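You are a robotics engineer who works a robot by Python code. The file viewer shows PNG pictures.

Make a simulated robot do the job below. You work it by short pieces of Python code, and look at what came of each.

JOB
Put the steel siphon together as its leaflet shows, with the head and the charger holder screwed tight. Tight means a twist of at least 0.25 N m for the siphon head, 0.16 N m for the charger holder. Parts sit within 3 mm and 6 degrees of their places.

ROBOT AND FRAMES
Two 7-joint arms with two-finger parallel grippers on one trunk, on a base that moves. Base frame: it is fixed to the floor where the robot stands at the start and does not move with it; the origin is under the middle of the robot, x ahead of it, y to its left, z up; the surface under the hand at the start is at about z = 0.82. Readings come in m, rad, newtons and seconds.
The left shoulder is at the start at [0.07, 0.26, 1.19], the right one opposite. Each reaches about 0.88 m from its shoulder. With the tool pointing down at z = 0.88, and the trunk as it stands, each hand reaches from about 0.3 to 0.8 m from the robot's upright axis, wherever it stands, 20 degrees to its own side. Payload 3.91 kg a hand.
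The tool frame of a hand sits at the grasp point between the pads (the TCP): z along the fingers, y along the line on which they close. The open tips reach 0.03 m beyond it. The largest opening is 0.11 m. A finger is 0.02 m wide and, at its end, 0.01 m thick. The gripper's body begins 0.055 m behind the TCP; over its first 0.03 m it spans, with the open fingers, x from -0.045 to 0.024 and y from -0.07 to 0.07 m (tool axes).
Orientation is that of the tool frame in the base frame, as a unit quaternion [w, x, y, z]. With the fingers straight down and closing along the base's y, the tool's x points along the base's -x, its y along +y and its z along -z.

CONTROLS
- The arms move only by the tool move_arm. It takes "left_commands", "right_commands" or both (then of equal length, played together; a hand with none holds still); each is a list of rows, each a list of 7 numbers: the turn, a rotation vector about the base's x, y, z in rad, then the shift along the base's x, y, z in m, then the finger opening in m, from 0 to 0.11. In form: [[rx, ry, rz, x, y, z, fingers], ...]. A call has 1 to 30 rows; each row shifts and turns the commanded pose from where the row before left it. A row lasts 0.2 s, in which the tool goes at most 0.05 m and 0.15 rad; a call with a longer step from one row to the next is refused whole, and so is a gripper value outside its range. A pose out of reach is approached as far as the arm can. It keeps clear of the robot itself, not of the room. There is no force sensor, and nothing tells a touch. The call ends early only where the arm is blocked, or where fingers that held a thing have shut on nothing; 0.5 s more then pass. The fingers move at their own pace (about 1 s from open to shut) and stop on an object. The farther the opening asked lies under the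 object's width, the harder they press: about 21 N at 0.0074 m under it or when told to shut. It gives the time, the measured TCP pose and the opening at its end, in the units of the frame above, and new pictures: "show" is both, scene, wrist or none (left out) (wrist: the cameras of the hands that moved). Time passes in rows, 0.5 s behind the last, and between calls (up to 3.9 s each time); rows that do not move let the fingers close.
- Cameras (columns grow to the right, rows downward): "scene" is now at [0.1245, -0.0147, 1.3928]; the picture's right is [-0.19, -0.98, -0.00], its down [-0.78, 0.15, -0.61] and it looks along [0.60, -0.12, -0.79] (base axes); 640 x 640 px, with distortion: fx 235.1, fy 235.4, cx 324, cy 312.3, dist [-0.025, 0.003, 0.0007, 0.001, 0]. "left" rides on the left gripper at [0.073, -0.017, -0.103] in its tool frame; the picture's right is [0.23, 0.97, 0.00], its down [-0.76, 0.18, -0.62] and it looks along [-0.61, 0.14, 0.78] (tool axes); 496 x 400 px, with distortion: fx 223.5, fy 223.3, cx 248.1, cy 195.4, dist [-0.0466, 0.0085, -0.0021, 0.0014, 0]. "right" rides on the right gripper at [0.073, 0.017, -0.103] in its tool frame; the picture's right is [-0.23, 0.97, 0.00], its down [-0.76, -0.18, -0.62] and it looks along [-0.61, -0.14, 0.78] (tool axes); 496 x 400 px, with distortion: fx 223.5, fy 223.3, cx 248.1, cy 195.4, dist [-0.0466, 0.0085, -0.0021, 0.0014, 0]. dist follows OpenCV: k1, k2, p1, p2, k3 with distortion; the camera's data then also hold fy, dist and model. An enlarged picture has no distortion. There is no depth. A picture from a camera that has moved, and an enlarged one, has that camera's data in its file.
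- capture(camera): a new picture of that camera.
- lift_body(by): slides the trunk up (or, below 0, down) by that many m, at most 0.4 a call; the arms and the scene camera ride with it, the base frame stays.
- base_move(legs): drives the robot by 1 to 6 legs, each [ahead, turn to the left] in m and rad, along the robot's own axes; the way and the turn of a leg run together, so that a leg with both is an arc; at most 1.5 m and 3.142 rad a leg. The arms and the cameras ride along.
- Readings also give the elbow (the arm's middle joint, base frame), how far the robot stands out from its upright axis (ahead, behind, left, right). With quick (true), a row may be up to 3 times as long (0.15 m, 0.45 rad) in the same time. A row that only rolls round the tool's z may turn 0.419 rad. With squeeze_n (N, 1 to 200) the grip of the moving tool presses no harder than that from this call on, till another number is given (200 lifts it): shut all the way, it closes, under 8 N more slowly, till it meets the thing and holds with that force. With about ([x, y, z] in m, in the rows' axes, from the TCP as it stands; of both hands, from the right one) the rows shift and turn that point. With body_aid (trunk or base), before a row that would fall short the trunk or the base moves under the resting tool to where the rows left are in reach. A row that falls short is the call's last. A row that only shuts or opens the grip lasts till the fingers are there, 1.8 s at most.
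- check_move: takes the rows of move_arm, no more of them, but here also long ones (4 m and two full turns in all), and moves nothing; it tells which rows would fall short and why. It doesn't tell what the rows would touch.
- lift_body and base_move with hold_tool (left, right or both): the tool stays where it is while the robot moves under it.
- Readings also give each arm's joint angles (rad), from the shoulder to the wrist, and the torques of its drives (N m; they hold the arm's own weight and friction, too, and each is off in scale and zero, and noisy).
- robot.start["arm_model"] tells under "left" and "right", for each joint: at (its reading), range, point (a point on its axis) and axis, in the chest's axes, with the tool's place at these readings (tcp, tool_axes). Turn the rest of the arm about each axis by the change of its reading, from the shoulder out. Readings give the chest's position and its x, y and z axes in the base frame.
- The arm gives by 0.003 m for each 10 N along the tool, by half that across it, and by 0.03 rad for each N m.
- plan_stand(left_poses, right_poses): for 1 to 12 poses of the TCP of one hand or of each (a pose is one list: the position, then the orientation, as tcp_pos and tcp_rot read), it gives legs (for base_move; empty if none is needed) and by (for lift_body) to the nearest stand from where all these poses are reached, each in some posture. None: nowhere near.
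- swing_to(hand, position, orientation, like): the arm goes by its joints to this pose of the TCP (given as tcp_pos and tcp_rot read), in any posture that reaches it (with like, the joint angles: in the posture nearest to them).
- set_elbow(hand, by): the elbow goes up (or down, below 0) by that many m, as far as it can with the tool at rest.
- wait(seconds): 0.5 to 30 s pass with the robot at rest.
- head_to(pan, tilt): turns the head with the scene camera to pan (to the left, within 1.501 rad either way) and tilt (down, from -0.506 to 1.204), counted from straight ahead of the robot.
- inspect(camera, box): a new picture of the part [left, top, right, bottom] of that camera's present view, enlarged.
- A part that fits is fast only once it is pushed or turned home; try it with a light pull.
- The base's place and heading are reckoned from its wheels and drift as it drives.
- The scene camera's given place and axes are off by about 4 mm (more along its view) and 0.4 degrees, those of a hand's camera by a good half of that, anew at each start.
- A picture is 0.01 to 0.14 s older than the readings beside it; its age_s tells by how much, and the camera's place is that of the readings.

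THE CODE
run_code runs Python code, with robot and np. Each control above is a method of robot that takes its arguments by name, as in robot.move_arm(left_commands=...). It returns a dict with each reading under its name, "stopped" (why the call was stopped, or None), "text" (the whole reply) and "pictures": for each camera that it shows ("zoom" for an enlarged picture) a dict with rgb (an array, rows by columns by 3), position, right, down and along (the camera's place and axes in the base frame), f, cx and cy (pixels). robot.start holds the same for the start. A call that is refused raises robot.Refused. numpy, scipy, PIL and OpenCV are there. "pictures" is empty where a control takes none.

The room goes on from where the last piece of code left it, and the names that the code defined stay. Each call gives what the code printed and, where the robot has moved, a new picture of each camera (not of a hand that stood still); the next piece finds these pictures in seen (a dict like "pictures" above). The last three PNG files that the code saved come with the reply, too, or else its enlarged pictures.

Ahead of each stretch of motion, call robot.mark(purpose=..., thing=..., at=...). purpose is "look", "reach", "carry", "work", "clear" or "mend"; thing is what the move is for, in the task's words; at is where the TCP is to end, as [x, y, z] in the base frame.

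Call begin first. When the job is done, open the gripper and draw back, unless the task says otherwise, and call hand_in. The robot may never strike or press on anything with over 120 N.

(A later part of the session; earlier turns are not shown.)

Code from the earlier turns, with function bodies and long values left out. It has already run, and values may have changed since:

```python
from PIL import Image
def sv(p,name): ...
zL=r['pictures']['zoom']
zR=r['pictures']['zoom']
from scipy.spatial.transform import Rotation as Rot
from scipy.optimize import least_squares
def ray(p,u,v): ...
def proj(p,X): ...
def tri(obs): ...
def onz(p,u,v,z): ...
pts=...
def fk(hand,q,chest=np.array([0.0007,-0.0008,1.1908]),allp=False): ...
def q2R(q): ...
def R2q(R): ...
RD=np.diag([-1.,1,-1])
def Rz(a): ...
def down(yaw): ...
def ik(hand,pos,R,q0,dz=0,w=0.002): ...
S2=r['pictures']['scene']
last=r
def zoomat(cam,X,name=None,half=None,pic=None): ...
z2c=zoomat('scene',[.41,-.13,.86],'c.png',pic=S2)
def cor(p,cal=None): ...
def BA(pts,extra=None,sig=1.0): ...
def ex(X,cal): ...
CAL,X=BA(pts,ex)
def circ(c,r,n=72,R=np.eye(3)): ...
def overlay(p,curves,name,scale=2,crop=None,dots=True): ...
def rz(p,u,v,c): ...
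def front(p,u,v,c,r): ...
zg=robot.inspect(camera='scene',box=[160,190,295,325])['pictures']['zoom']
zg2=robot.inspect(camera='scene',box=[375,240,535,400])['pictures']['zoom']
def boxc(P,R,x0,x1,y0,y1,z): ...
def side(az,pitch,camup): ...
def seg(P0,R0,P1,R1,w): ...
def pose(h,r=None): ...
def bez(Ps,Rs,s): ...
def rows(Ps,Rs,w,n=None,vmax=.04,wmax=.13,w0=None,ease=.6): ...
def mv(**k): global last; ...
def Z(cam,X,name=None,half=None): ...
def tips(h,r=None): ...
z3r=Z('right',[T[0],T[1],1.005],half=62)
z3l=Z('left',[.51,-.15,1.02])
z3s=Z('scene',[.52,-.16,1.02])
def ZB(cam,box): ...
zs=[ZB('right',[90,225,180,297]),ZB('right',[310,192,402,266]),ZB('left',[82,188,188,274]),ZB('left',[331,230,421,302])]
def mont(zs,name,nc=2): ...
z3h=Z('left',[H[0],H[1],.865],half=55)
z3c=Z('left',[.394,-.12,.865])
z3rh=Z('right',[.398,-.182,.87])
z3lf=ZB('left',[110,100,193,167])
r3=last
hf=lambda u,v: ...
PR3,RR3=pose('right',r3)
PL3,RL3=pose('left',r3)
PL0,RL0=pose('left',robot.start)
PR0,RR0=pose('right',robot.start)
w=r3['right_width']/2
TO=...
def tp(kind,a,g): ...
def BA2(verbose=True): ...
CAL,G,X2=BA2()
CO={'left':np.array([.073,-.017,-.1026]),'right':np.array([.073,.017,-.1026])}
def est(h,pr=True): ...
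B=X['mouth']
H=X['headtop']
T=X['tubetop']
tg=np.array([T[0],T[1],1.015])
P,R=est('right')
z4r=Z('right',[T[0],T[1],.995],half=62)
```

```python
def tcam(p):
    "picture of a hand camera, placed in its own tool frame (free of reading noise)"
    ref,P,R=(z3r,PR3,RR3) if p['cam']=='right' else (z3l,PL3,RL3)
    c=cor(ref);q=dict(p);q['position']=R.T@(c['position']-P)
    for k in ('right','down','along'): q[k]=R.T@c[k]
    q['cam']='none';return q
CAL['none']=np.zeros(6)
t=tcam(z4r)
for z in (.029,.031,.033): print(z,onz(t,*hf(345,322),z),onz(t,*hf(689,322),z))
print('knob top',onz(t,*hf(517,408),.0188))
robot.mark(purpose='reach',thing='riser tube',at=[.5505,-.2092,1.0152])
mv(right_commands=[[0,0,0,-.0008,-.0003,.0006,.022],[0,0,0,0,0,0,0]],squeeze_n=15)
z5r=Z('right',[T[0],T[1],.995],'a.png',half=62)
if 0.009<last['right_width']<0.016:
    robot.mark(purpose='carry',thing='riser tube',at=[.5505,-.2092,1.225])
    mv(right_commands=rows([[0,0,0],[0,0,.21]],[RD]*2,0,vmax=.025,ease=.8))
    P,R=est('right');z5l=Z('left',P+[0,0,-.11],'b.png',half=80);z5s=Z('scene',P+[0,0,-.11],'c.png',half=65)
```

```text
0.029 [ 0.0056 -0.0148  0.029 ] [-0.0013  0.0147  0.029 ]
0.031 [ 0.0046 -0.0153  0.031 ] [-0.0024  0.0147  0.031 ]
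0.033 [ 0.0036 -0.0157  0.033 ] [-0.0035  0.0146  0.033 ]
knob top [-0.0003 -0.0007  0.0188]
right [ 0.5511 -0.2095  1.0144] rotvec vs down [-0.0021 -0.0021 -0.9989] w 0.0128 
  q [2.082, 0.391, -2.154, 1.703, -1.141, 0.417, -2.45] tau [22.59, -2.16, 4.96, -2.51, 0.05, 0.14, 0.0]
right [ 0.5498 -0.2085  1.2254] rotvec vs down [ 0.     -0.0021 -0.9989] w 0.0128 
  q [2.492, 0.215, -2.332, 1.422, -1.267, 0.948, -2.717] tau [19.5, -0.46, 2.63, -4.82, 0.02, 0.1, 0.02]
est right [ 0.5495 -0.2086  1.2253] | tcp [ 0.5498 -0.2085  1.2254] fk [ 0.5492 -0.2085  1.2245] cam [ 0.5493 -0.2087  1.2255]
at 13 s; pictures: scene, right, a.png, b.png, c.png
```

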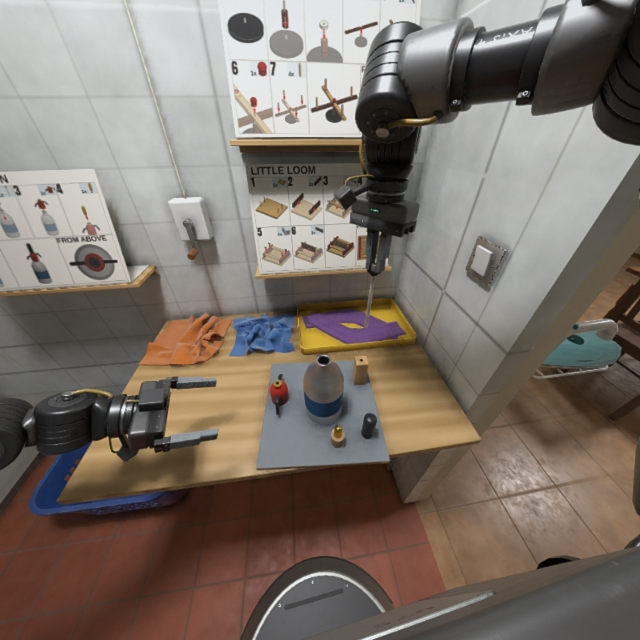

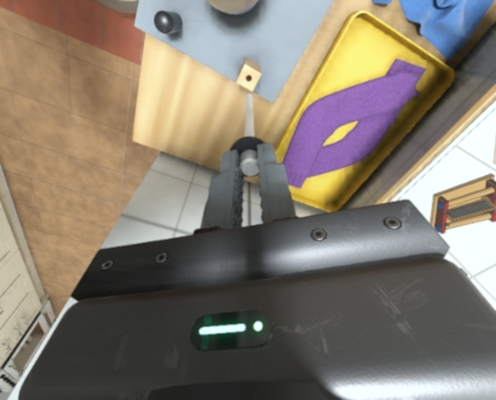

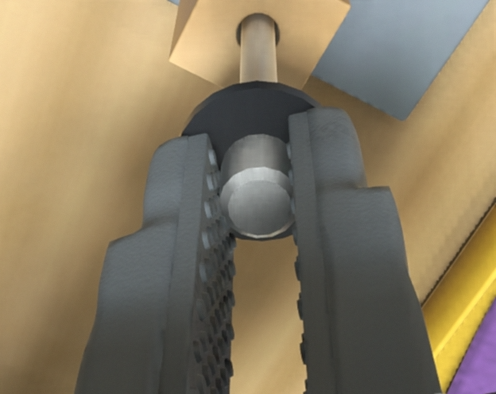

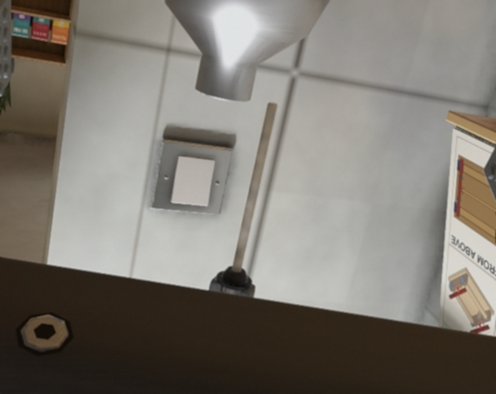

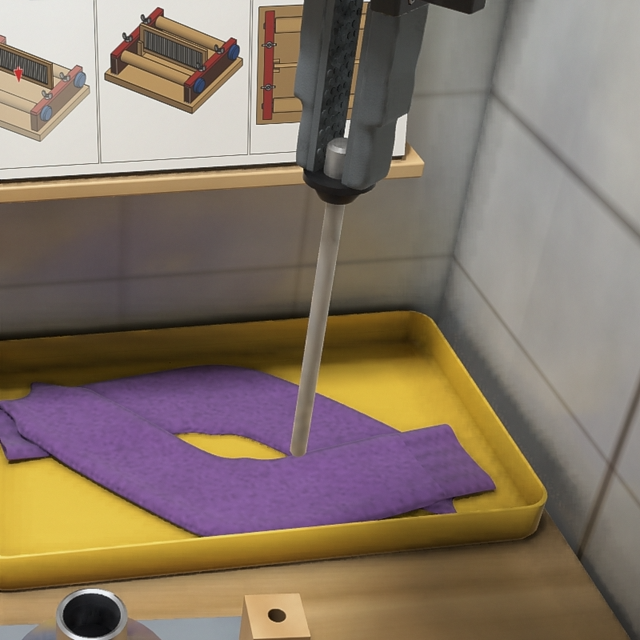

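```python
tip,e=tri([(cor(z5l),272.5,104),(cor(z5s),298,453)]);print(tip,e,tip-P)
off=tip-P
if tip[2]>1.035 and np.linalg.norm(off[:2])<.006:
    tg=np.array([B[0]-off[0]/2,B[1]-off[1]/2,B[2]+.01-off[2]])
    robot.mark(purpose='carry',thing='riser tube',at=tg.tolist())
    mv(right_commands=rows([P,[tg[0],tg[1],P[2]+.005],tg],[down(-1.0)]*3,0,vmax=.03))
    P,R=est('right');z6l=Z('left',B+[0,0,.02],'a.png');z6s=Z('scene',B+[0,0,.04],'b.png');z6r=Z('right',B,'c.png')
```

```text
[ 0.5485 -0.207   1.0419] [0.0001 0.0001] [-0.001   0.0016 -0.1833]
right [ 0.4848 -0.0916  1.2129] rotvec vs down [-0.0021 -0.0021 -0.9989] w 0.0128 
  q [2.499, 0.136, -2.073, 1.639, -1.169, 0.892, -2.267] tau [17.98, 2.65, 3.05, -4.87, 0.08, 0.15, 0.0]
est right [ 0.4847 -0.0921  1.2132] | tcp [ 0.4848 -0.0916  1.2129] fk [ 0.484  -0.0913  1.2124] cam [ 0.4849 -0.0931  1.214 ]
at 15 s; pictures: scene, right, a.png, b.png, c.png
```

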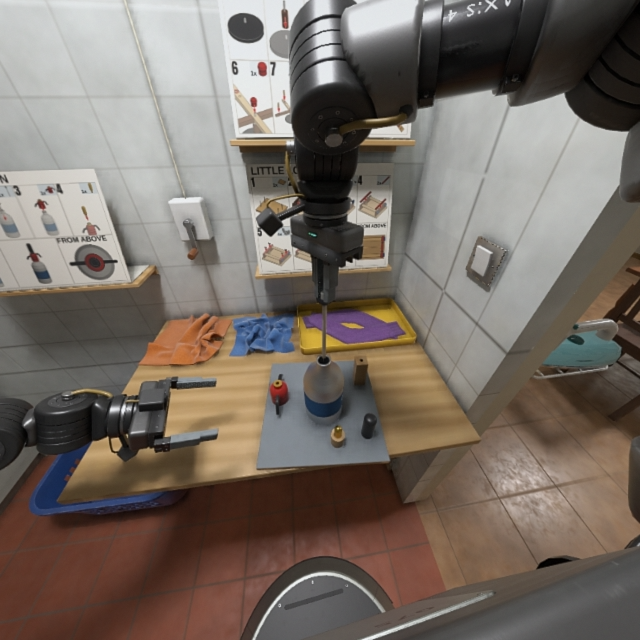

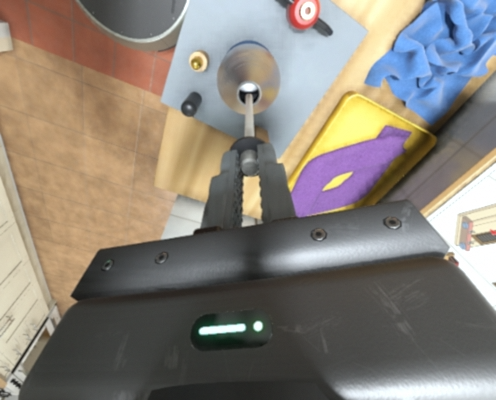

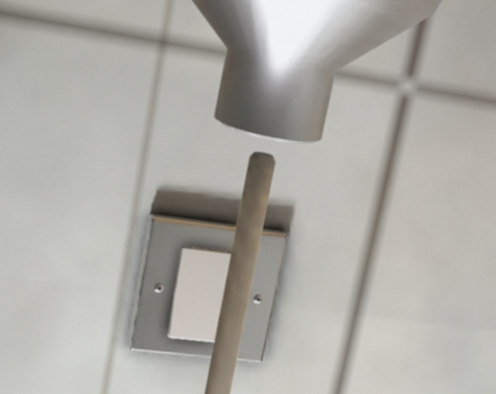

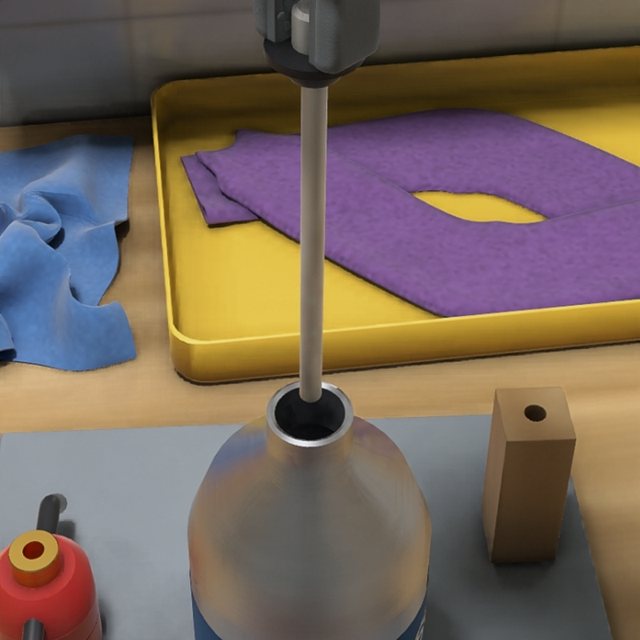

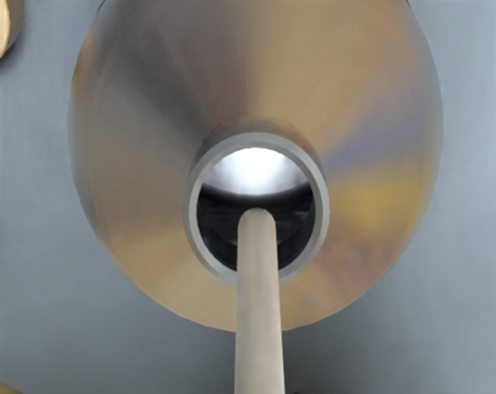

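```python
z6c=Z('right',[.396,-.145,.87]);z6h=Z('right',H+[0,0,-.02]);mont([z6c,z6h],'c.png')
pts['mouth']+=[(z6r,256,210)]
tg=np.array([B[0],B[1],1.067])
robot.mark(purpose='carry',thing='riser tube',at=[B[0],B[1],1.055])
mv(right_commands=rows([P,tg+[0,-.0004,0]],[down(-1.0)]*2,0,vmax=.022,ease=.8))
P,R=est('right');z7l=Z('left',B+[0,0,.01]);z7s=Z('scene',B+[0,0,.01]);z7r=Z('right',B+[0,0,.01],half=55)
mont([z7l,z7r],'a.png');sv(z7s,'b.png')
```

```text
right [ 0.4839 -0.0918  1.0674] rotvec vs down [ 0.     -0.0021 -0.9989] w 0.0127 
  q [2.225, 0.18, -2.058, 1.857, -1.051, 0.52, -2.058] tau [20.27, 0.89, 4.45, -3.07, 0.1, 0.08, 0.02]
est right [ 0.484  -0.0911  1.0669] | tcp [ 0.4839 -0.0918  1.0674] fk [ 0.4835 -0.0908  1.0657] cam [ 0.4844 -0.0905  1.0669]
at 18 s; pictures: scene, right, c.png, a.png, b.png
```

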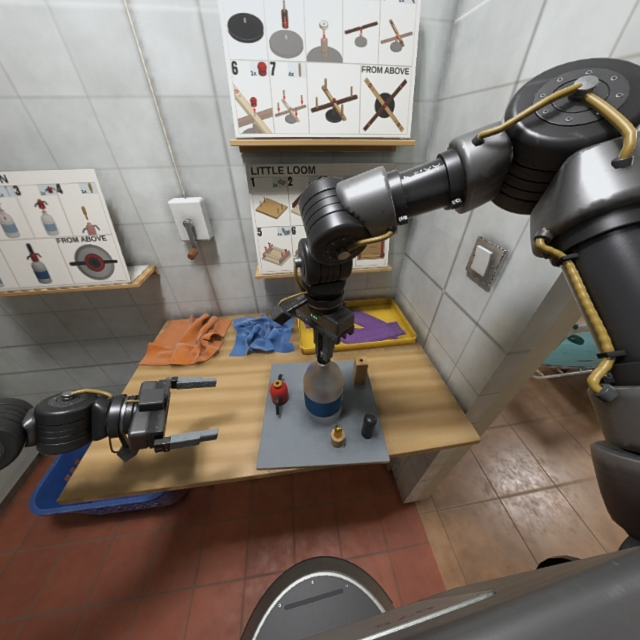

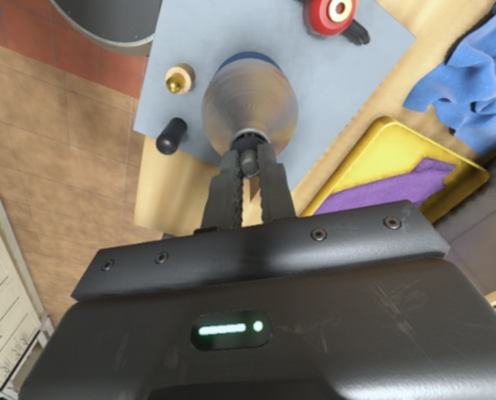

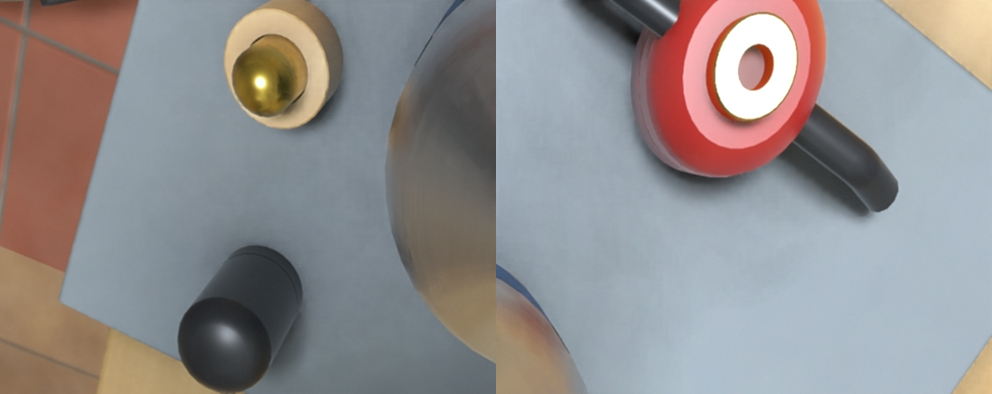

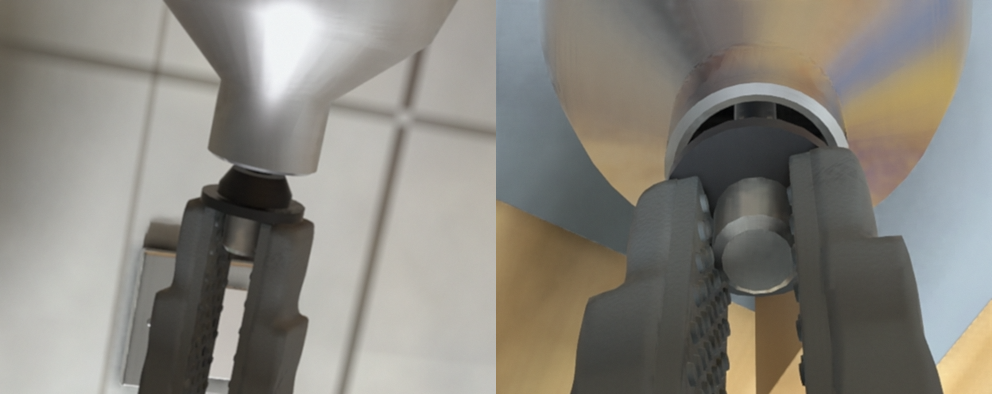

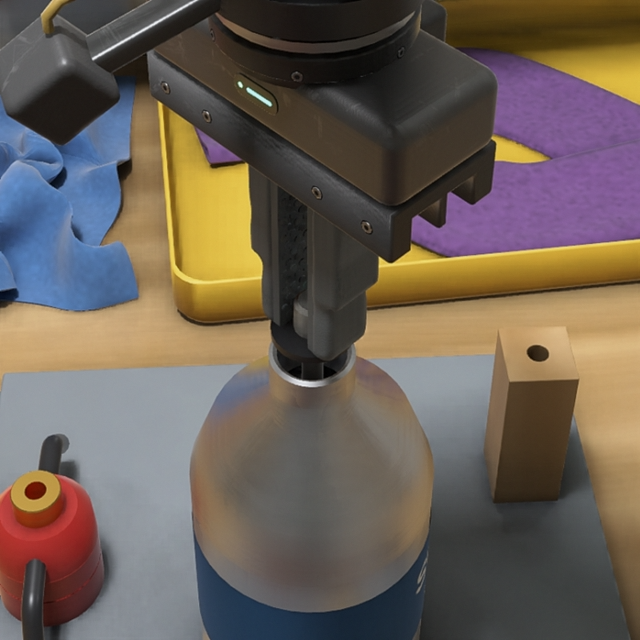

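```python
g=np.mean([rz(z7l,203,187,B)[1],rz(z7l,304,206,B)[1]])-np.mean([rz(z7l,208,152,B)[1],rz(z7l,318,173,B)[1]]);print(g,rz(z7l,203,187,B),rz(z7l,304,206,B),rz(z7l,208,152,B),rz(z7l,318,173,B))
z7c=Z('right',[.396,-.145,.87],half=65);sv(z7c,'b.png')
robot.mark(purpose='carry',thing='riser tube',at=[B[0],B[1],1.067-g-.001])
mv(right_commands=rows([[0,0,0],[0,.0004,-g-.001]],[RD]*2,0,n=4))
P,R=est('right');z8l=Z('left',B+[0,0,.01]);z8r=Z('right',B+[0,0,.01],half=55)
mont([z8l,z8r],'a.png')
```

```text
0.010250000000000092 (-0.0149, 1.0327) (0.0147, 1.0321) (-0.0153, 1.0225) (0.0167, 1.0218)
right [ 0.4842 -0.0902  1.0561] rotvec vs down [ 0.     -0.0021 -0.9989] w 0.0127 
  q [2.204, 0.178, -2.063, 1.864, -1.044, 0.494, -2.053] tau [20.49, 1.02, 4.5, -2.96, 0.08, 0.14, 0.02]
est right [ 0.4839 -0.0905  1.0554] | tcp [ 0.4842 -0.0902  1.0561] fk [ 0.4834 -0.0905  1.0548] cam [ 0.4839 -0.0908  1.0551]
at 19 s; pictures: scene, right, b.png, a.png
```

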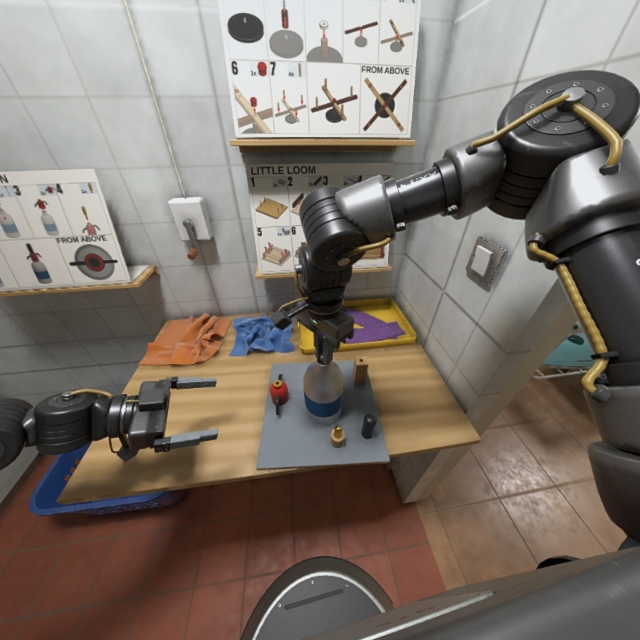

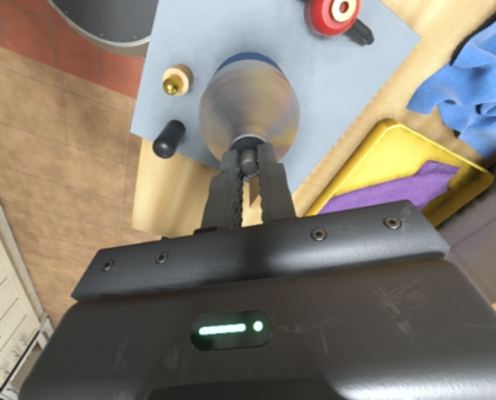

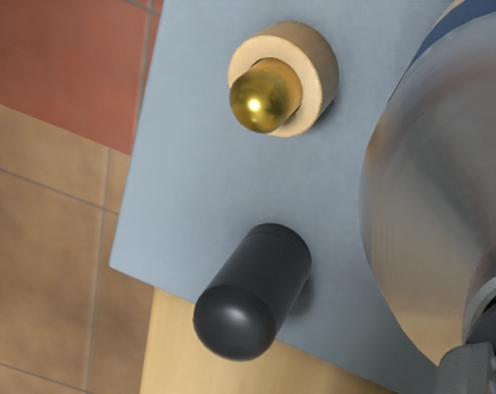

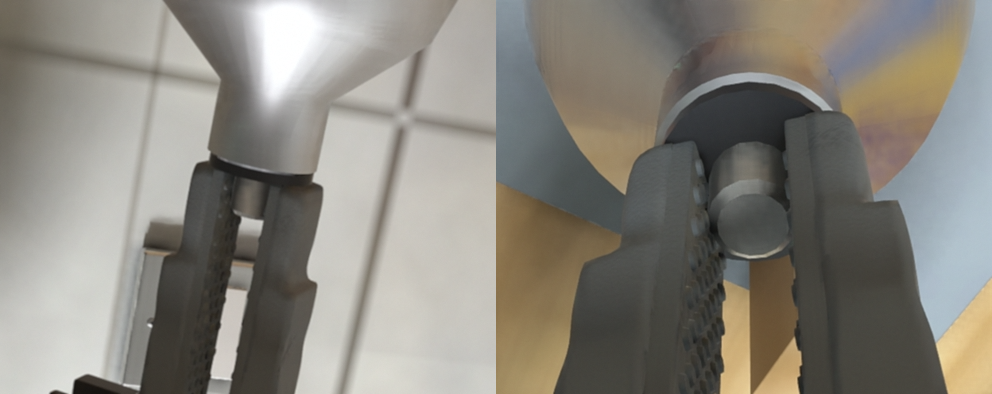

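```python
YH=-0.136
tg=np.array([H[0],H[1],.965])
Rr=rows([P,P+[0,0,.06],[H[0],H[1],1.11],tg],[down(-1.0),down(-1.0),down(YH),down(YH)],.068,w0=.04,vmax=.03)
c=robot.check_move(right_commands=np.array(Rr+[[0,0,0,0,0,-.083,.068],[0,0,0,0,0,.23,.068],[0,0,0,B[0]-H[0],B[1]-H[1],0,.068],[0,0,0,0,0,-.06,.068]]).tolist());print(c['text'])
print([rz(z3h,u,v,H) for u,v in [(150,226),(320,262),(168,268),(290,288),(183,278),(263,290),(163,165),(342,200)]])
```

```text
every row is in reach
[(-0.0229, 0.8781), (0.0235, 0.8794), (-0.0152, 0.887), (0.018, 0.8865), (-0.0105, 0.8886), (0.0112, 0.888), (-0.0235, 0.8635), (0.0242, 0.8647)]
at 19 s; pictures: scene
```

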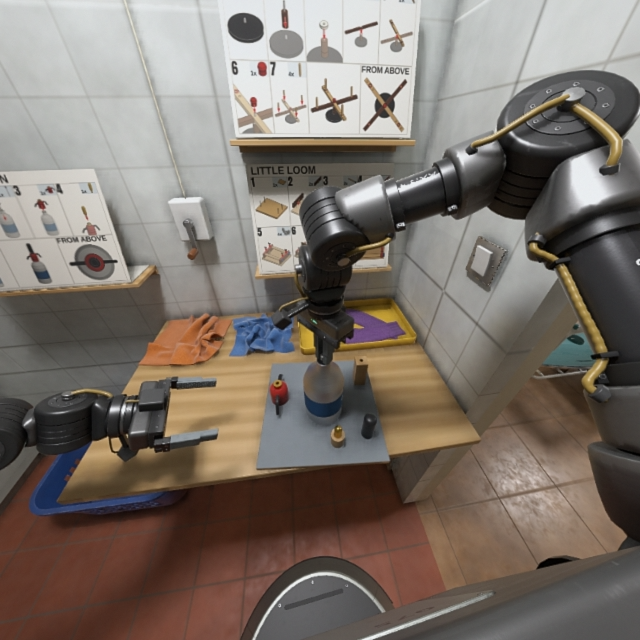

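```python
def bx(x0,x1,y0,y1,z0,z1,s=.005):
    g=[np.linspace(a,b,max(2,int(abs(b-a)/s)+1)) for a,b in ((x0,x1),(y0,y1),(z0,z1))];return np.stack(np.meshgrid(*g),-1).reshape(-1,3)
def gpts(P,R,w,h='right'):
    L=[bx(-.026,.026,-.058,.058,-.105,-.055),bx(-.046,0,-.035,.035,-.11,-.07),bx(-.045,.045,-.045,.045,-.14,-.105)]
    for s in (1,-1): L+=[bx(-.01,.01,s*w/2,s*(w/2+.01),.007,.03,.003),bx(-.012,.012,s*w/2,s*(w/2+.015),-.07,.007,.003)]
    cy=.02 if h=='right' else -.02;L.append(bx(.06,.108,cy-.02,cy+.02,-.137,-.09))
    return P+np.concatenate(L)@R.T
from scipy.spatial import cKDTree
def lathe(c,prof):
    prof=np.array(prof);L=np.concatenate([np.linspace(a,b,max(2,int(np.linalg.norm(b-a)/.002))) for a,b in zip(prof,prof[1:])]);return np.concatenate([circ([c[0],c[1],z],r,90) for r,z in L])
BP=[(.0484,.828),(.0484,.958),(.043,.977),(.016,1.0),(.016,1.025),(.007,1.025),(.007,1.037),(0,1.037)]
def clear(P,R,Rr,cloud,h='right'):
    t=cKDTree(cloud);out=[];P=np.array(P)
    for r in Rr:
        R=Rot.from_rotvec(r[:3]).as_matrix()@R;P=P+r[3:6];out.append(t.query(gpts(P,R,r[6],h))[0].min())
    return np.round(np.array(out)*1000).astype(int)
Rr=rows([P,P+[0,0,.08],[H[0],H[1],1.11],tg],[down(-1.0),down(-1.0),down(YH),down(YH)],.066,w0=.035,vmax=.03)
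dn=rows([tg,tg-[0,0,.085]],[RD]*2,.066,n=5)
c1=clear(P,R,Rr+dn,lathe(B,BP));c2=clear(P,R,Rr+dn,gpts(*pose('left'),.11,'left'));print(c1,c2)
if c1.min()>=2 and c1[3:].min()>8 and c2.min()>15:
    robot.mark(purpose='clear',thing='riser tube',at=P.tolist())
    mv(right_commands=[[0,0,0,0,0,0,.035]])
    robot.mark(purpose='reach',thing='siphon head',at=[H[0],H[1],.88])
    mv(right_commands=Rr)
    P,R=est('right');z9r=Z('right',H+[0,0,-.01],half=80);z9l=Z('left',B+[0,0,.01]);z9s=Z('scene',[.51,-.03,.95],'c.png')
    overlay(z9r,[circ(H,.0105,36),circ([P[0],P[1],H[2]],.001,12),np.linspace(P+R@[-.06,0,.09],P+R@[.06,0,.09],30)]+tips('right'),'a.png');sv(z9l,'b.png')
```

```text
[10 14 22 29 33 32 33 36 43 35 31 29 26 26 21 14 13 13] [206 214 210 202 189 172 151 128 107  93  82  80  72  67  65  65  65  65]
right [ 0.4836 -0.0896  1.0555] rotvec vs down [ 0.     -0.0021 -0.9989] w 0.0348 
  q [2.204, 0.178, -2.061, 1.866, -1.044, 0.494, -2.051] tau [20.32, 0.86, 4.37, -3.27, 0.01, 0.19, -0.03]
right [0.5368 0.0198 0.9665] rotvec vs down [ 0.002  -0.002  -0.1401] w 0.0665 
  q [2.044, -0.188, -2.271, 1.447, -0.822, 0.55, -2.89] tau [23.03, 3.08, 2.94, -3.88, 0.02, 0.26, -0.05]
est right [0.5368 0.0203 0.9662] | tcp [0.5368 0.0198 0.9665] fk [0.5363 0.0201 0.9666] cam [0.5369 0.0209 0.9656]
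at 23 s; pictures: scene, right, c.png, a.png, b.png
```

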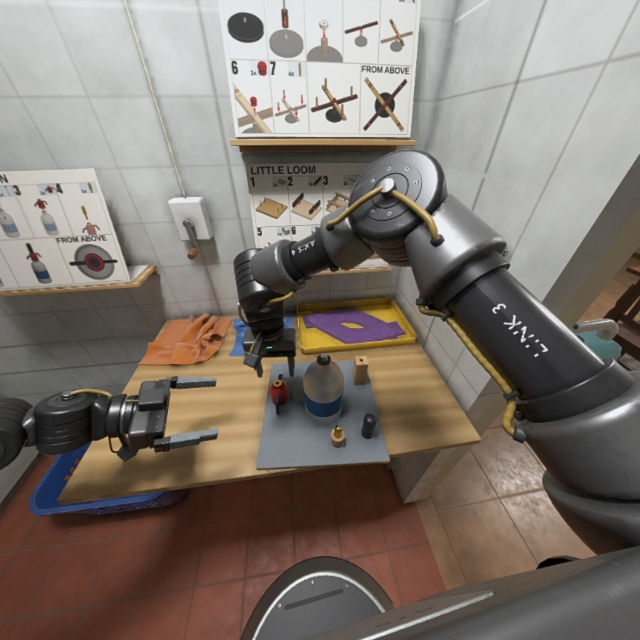

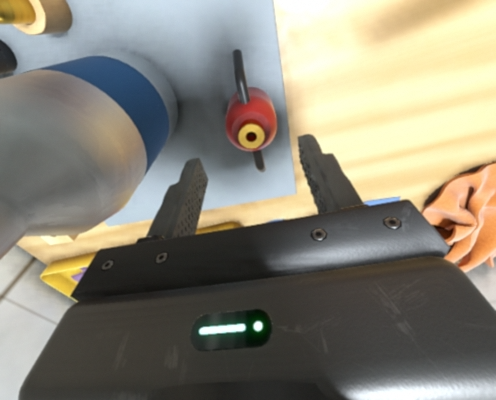

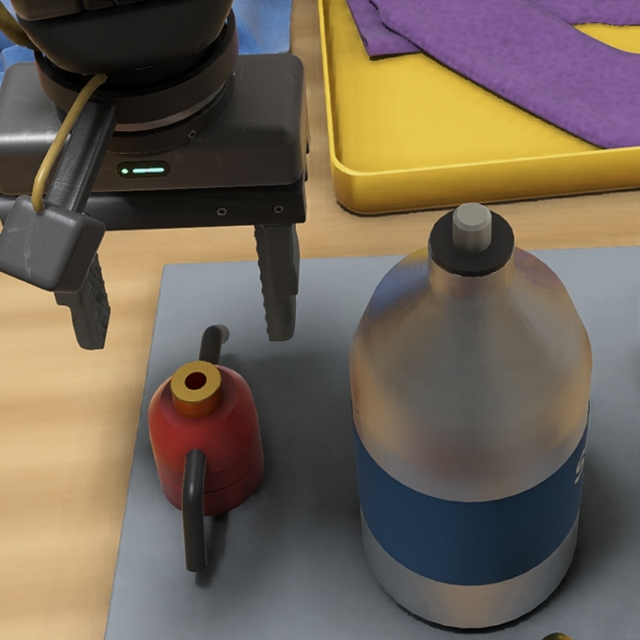

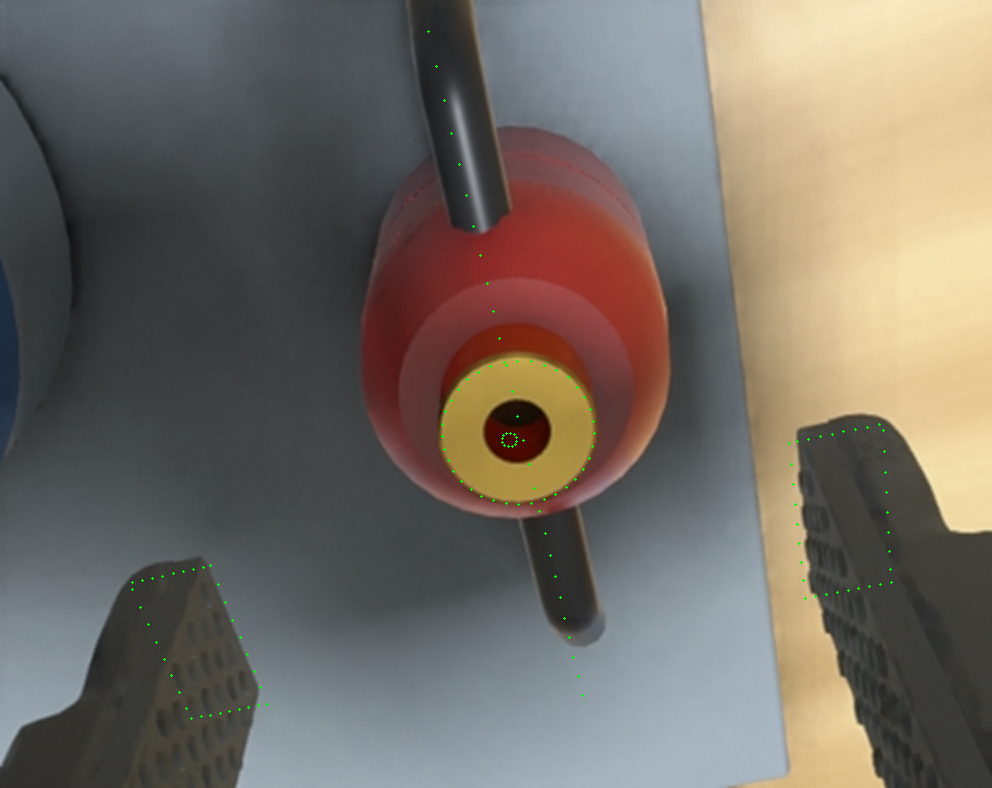

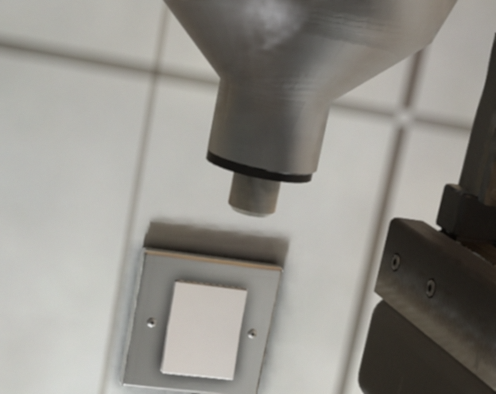

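```python
t=tcam(z9r);h=onz(t,*hf(517,431),P[2]-H[2]);print('head in tool',h,P+R@h)
tg=np.r_[((P+R@h)[:2]+H[:2])/2,.879]
robot.mark(purpose='reach',thing='siphon head',at=tg.tolist())
mv(right_commands=rows([P,tg],[RD]*2,.066,vmax=.02))
P,R=est('right');z10r=Z('right',H+[0,0,-.01],half=80);z10l=Z('left',H+[0,0,-.02],'b.png',half=60)
overlay(tcam(z10r),[circ([0,0,P[2]-H[2]],.0105,36),circ([0,0,P[2]-H[2]],.0046,24)],'a.png')
```

```text
head in tool [-0.001   0.0018  0.0679] [0.5382 0.022  0.8982]
right [0.5369 0.0234 0.8775] rotvec vs down [ 0.002  -0.002  -0.1401] w 0.0665 
  q [1.869, -0.232, -2.347, 1.381, -0.77, 0.429, -2.897] tau [23.67, 2.03, 3.41, -2.82, -0.02, 0.11, 0.03]
est right [0.5365 0.0233 0.8775] | tcp [0.5369 0.0234 0.8775] fk [0.536  0.0237 0.8783] cam [0.5364 0.023  0.8772]
at 24 s; pictures: scene, right, b.png, a.png
```

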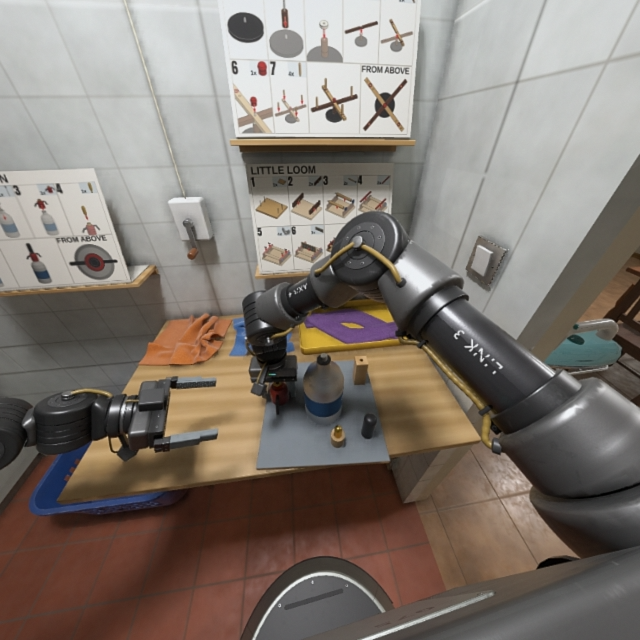

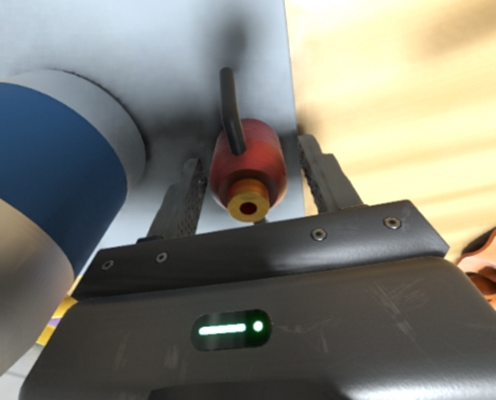

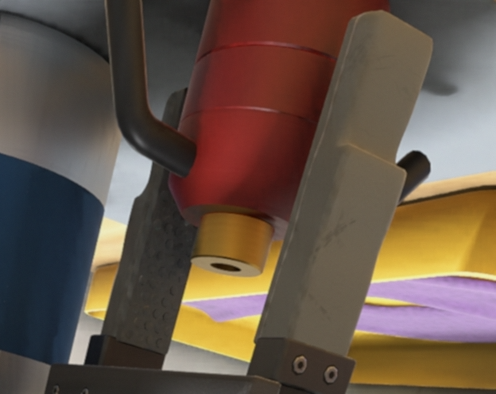

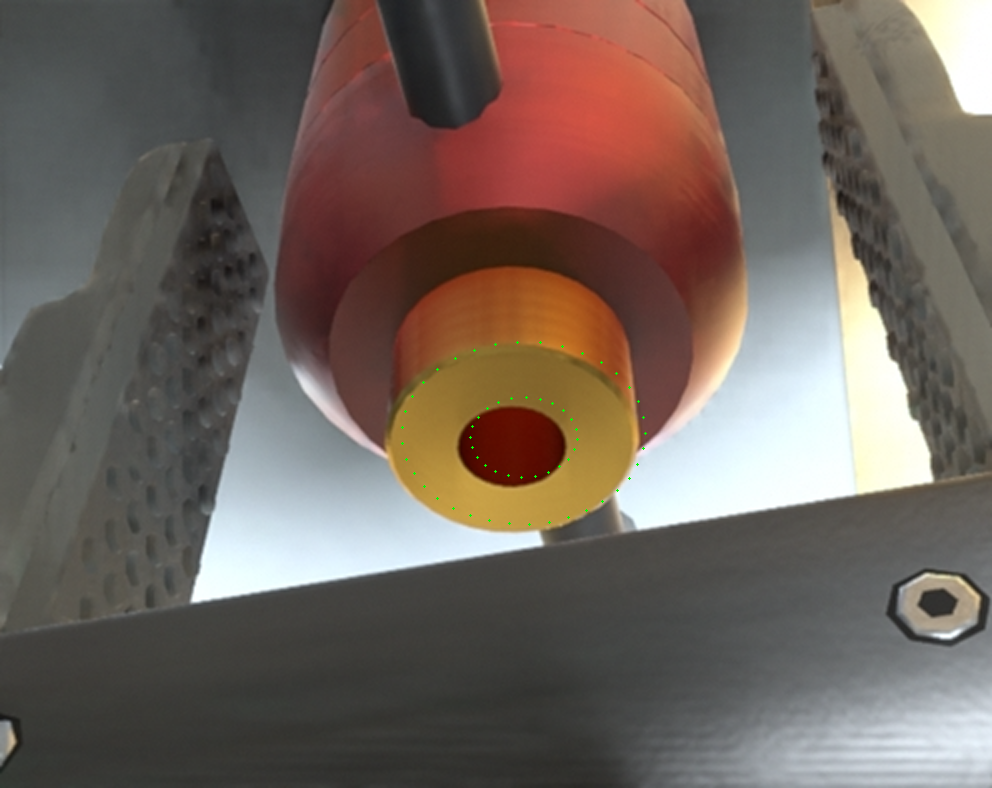

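```python
robot.mark(purpose='reach',thing='siphon head',at=[.537,.022,.878])
mv(right_commands=[[0,0,0,.0005,-.0013,.0003,.056],[0,0,0,0,0,0,0]],squeeze_n=200)
P,R=est('right');PHgrip=P.copy();z11r=Z('right',H+[0,0,-.01],half=80)
overlay(tcam(z11r),[circ([0,0,P[2]-H[2]],.0105,36),circ([0,0,P[2]-H[2]],.0046,24)],'a.png')
C,e=tri([(cor(z7c),259,102),(cor(z6c),263,82),(cor(z3c),737-496,276),(cor(z2c),265,357)]);print('charger',C,e)
Hd,e=tri([(cor(z7c),234,322),(cor(z6c),224,345),(cor(z2c),454,298),(cor(z3rh),200,535-394)]);print('holder',Hd,e)
print('charger top',rz(z3c,733-496,310,C),'cup top',rz(z3c,688-496,153,C),rz(z3c,810-496,193,C),'holder top',rz(z3c,745-496,384,Hd),rz(z3c,700-496,345,Hd),rz(z3c,792-496,360,Hd))
for az,pt,zc in [(-80,20,.915),(-80,20,.905),(-90,20,.905),(-90,15,.91),(-85,15,.915)]:
    Rg=side(np.radians(az),np.radians(pt),0);Pg=np.array([B[0],B[1],zc])-.015*Rg[:,2];g=gpts(Pg,Rg,.097,'left');body=g[(g-Pg)@Rg[:,2]<-.054]
    print(az,pt,zc,'low',g[:,2].min().round(3),'body-bottle',(np.linalg.norm(body[:,:2]-B[:2],axis=1).min()-.0484).round(4),
      [(y,cKDTree(g).query(gpts(np.r_[C[:2],.90],down(y),.035))[0].min().round(3),cKDTree(lathe(B,BP)).query(gpts(np.r_[C[:2],.90],down(y),.035))[0].min().round(3)) for y in (.2,0,-.2)])
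```

```text
right [0.5377 0.0216 0.8798] rotvec vs down [ 0.002   0.     -0.1401] w 0.0478 
  q [1.871, -0.229, -2.349, 1.381, -0.77, 0.431, -2.901] tau [24.11, 2.22, 3.26, -2.88, 0.0, 0.13, 0.02]
est right [0.5373 0.0218 0.8792] | tcp [0.5377 0.0216 0.8798] fk [0.5374 0.0218 0.8792] cam [0.5367 0.0219 0.8786]
charger [ 0.3935 -0.1058  0.8881] [0.0011 0.0012 0.0004 0.0003]
holder [ 0.3972 -0.1817  0.8968] [0.0006 0.0014 0.0004 0.0006]
charger top (-0.0003, 0.8967) cup top (-0.0157, 0.8644) (0.0156, 0.8645) holder top (0.0007, 0.905) (-0.0146, 0.8973) (0.0144, 0.8943)
-80 20 0.915 low 0.849 body-bottle 0.0085 [(0.2, np.float64(0.006), np.float64(0.001)), (0, np.float64(0.005), np.float64(0.0)), (-0.2, np.float64(0.005), np.float64(0.001))]
-80 20 0.905 low 0.839 body-bottle 0.0085 [(0.2, np.float64(0.009), np.float64(0.001)), (0, np.float64(0.005), np.float64(0.0)), (-0.2, np.float64(0.005), np.float64(0.001))]
-90 20 0.905 low 0.839 body-bottle 0.0085 [(0.2, np.float64(0.018), np.float64(0.001)), (0, np.float64(0.015), np.float64(0.0)), (-0.2, np.float64(0.008), np.float64(0.001))]
-90 15 0.91 low 0.833 body-bottle 0.0125 [(0.2, np.float64(0.018), np.float64(0.001)), (0, np.float64(0.015), np.float64(0.0)), (-0.2, np.float64(0.008), np.float64(0.001))]
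-85 15 0.915 low 0.838 body-bottle 0.0125 [(0.2, np.float64(0.015), np.float64(0.001)), (0, np.float64(0.013), np.float64(0.0)), (-0.2, np.float64(0.007), np.float64(0.001))]
at 26 s; pictures: scene, right, a.png
```

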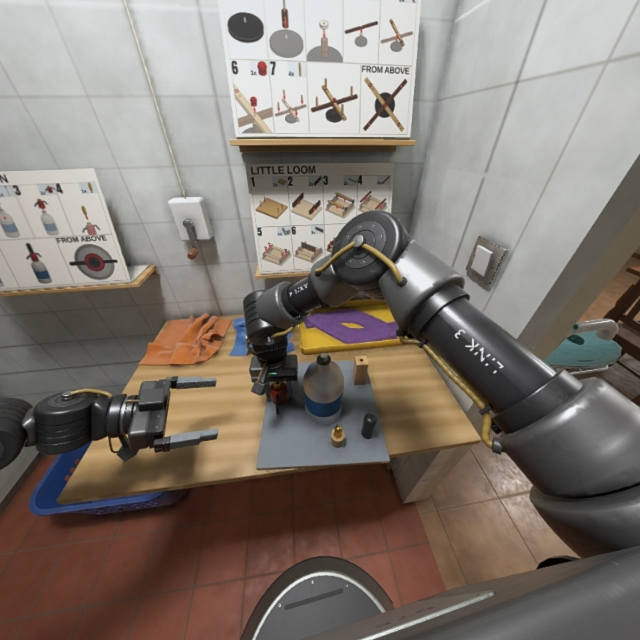

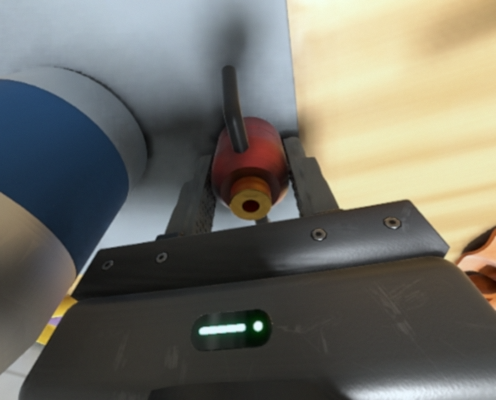

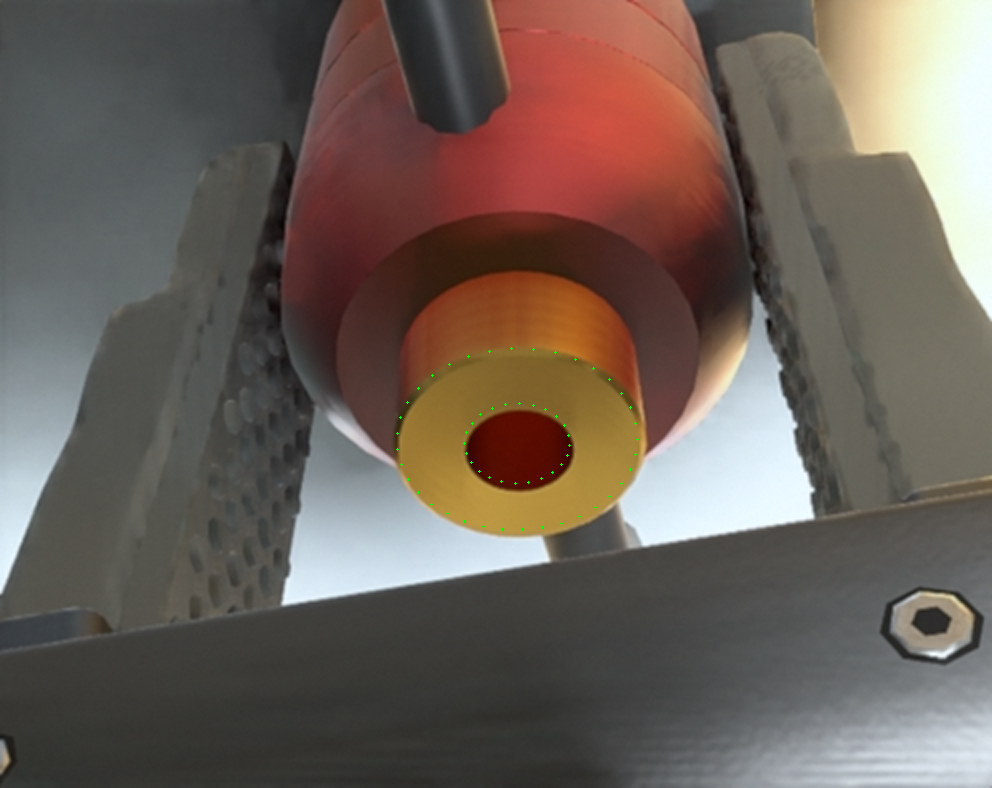

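```python
YS=-0.25
tg=np.array([B[0],B[1],1.096]);mid=np.array([P[0],P[1],1.02])
def rows_poly(Ps,Rs,w,vmax=.03,wmax=.13,acc=.012):
    "resample a dense pose path with gentle start and stop"
    Ps=np.array(Ps);d=[max(np.linalg.norm(Ps[i+1]-Ps[i]),Rot.from_matrix(Rs[i+1]@Rs[i].T).magnitude()*vmax/wmax,1e-9) for i in range(len(Ps)-1)];s=np.r_[0,np.cumsum(d)]
    for n in range(1,200):
        v=np.minimum(vmax,acc*(np.minimum(np.arange(n),np.arange(n)[::-1])+.6))
        if v.sum()>=s[-1]: break
    ss=np.r_[0,np.cumsum(v)]/v.sum()*s[-1];ss[-1]=s[-1]
    from scipy.spatial.transform import Slerp
    Rm=Slerp(s,Rot.from_matrix(np.array(Rs)))(np.clip(ss,0,s[-1])).as_matrix();Pm=np.stack([np.interp(ss,s,Ps[:,k]) for k in range(3)],1)
    W=np.interp(ss,s,np.broadcast_to(w,len(s)))
    return [seg(Pm[i],Rm[i],Pm[i+1],Rm[i+1],float(W[i+1])) for i in range(n)]
def path(way,rad=.04,**k):
    "way: (P,R,w) corners, rounded by rad"
    Ps=[np.array(way[0][0],float)];Rs=[way[0][1]];W=[way[0][2]]
    for i in range(1,len(way)):
        Pc,Rc,wc=np.array(way[i][0],float),way[i][1],way[i][2]
        if i==len(way)-1: Ps.append(Pc);Rs.append(Rc);W.append(wc);break
        e=[]
        for j in (i-1,i+1):
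            f=min(.5 if 0<j<len(way)-1 else .9,(way[i][3] if len(way[i])>3 else rad)/max(1e-6,np.linalg.norm(np.array(way[j][0])-Pc)));e.append((*bez([Pc,way[j][0]],[Rc,way[j][1]],f),wc+f*(way[j][2]-wc)))
        for s in np.linspace(0,1,12):
            p,r=bez([e[0][0],Pc,e[1][0]],[e[0][1],Rc,e[1][1]],s);Ps.append(p);Rs.append(r);W.append((1-s)**2*e[0][2]+2*s*(1-s)*wc+s*s*e[1][2])
    return rows_poly(Ps,Rs,np.array(W),**k)
Rr=path([(P,down(YH),0),([P[0],P[1],1.115],down(YS),0),([B[0],B[1],1.115],down(YS),0,.02),(tg,down(YS),0)],rad=.05,vmax=.035)
c=robot.check_move(right_commands=np.array(Rr).tolist());print(len(Rr),c['text'],clear(P,R,[r[:6]+[.048] for r in Rr],lathe(B,BP)))
if 'every row' in c['text']:
    robot.mark(purpose='carry',thing='siphon head',at=tg.tolist())
    mv(right_commands=Rr)
    P,R=est('right');z12l=Z('left',B+[0,0,.03],half=50);z12s=Z('scene',B+[0,0,.0],'b.png');z12r=Z('right',B+[0,0,.02],half=80);mont([z12l,z12r],'a.png')
```

```text
13 every row is in reach [13 13 23 35 43 56 75 77 60 48 48 40 34]
right [ 0.4827 -0.0893  1.0964] rotvec vs down [ 0.004   0.002  -0.2527] w 0.0478 
  q [2.351, 0.148, -2.159, 1.847, -0.923, 0.627, -2.786] tau [20.4, 1.41, 3.83, -4.47, -0.01, 0.26, 0.0]
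est right [ 0.4829 -0.0898  1.097 ] | tcp [ 0.4827 -0.0893  1.0964] fk [ 0.4829 -0.0892  1.0973] cam [ 0.4831 -0.0906  1.0976]
at 29 s; pictures: scene, right, b.png, a.png
```

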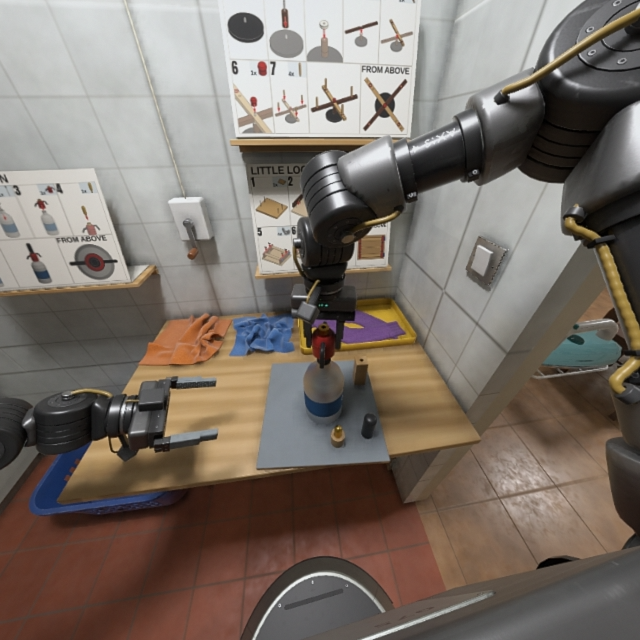

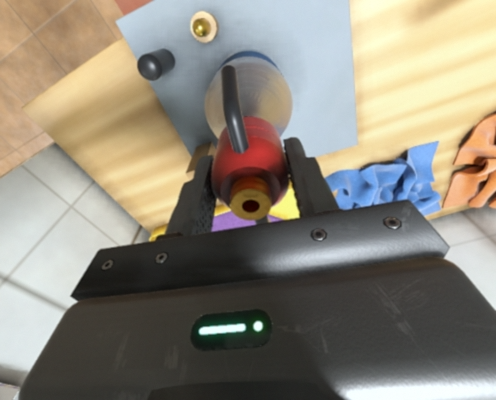

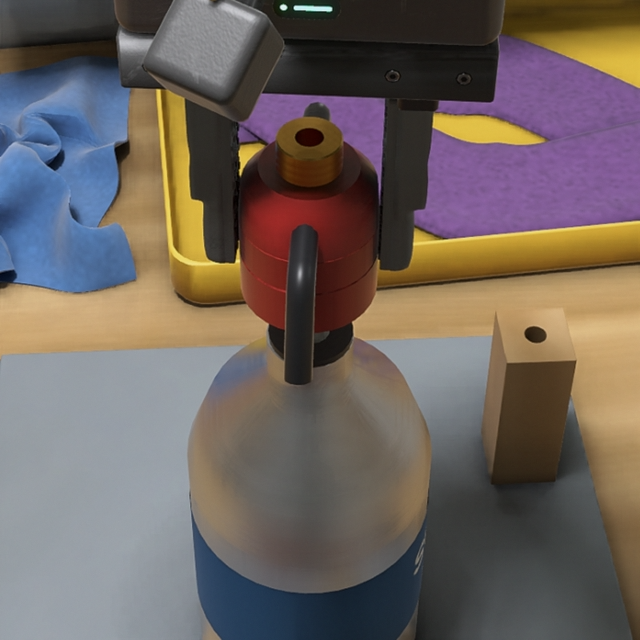

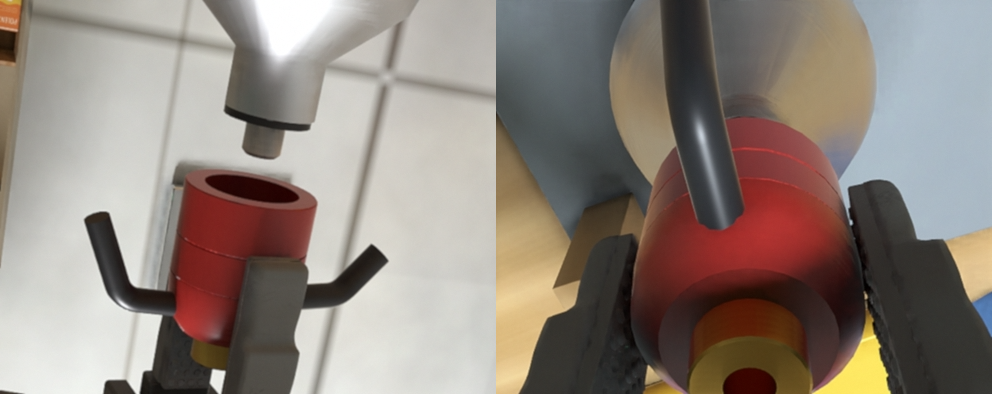

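```python
z12l2=Z('left',B+[0,0,.02])
print('L bore',[rz(z12l,*uv,B) for uv in [(205,180),(299,198),(187,177),(317,202)]],'gasket',[rz(z12l,*uv,B) for uv in [(224,112),(310,128)]],'neck',[rz(z12l,*uv,B) for uv in [(226,100),(315,116)]])
print('S head',[rz(z12s,*uv,B) for uv in [(242,285),(376,285)]],'gasket',[rz(z12s,*uv,B) for uv in [(268,335),(353,335)]],'port',rz(z12s,309.5,137,B),'bottle',[rz(z12s,*uv,B) for uv in [(189,495),(431,495)]])
overlay(z12l2,[circ([B[0],B[1],1.0465],.017,48),circ([B[0],B[1],1.0465],.0238,48),circ([B[0],B[1],1.0215],.016,48)],'a.png')
overlay(z12s,[circ([B[0],B[1],1.0465],.0238,48),circ([B[0],B[1],1.1165],.0105,36),circ([B[0],B[1],1.0245],.0155,48),circ([B[0],B[1],.9295],.0484,90)],'b.png')
```

```text
L bore [(-0.0177, 1.0498), (0.0163, 1.0494), (-0.0241, 1.0499), (0.0229, 1.0494)] gasket [(-0.0154, 1.0247), (0.015, 1.024)] neck [(-0.0155, 1.0205), (0.0159, 1.0195)]
S head [(0.0242, 1.0484), (-0.0232, 1.0485)] gasket [(0.0155, 1.0212), (-0.0156, 1.0214)] port (0.0005, 1.1157) bottle [(0.0487, 0.9334), (-0.0489, 0.934)]
at 29 s; pictures: a.png, b.png
```

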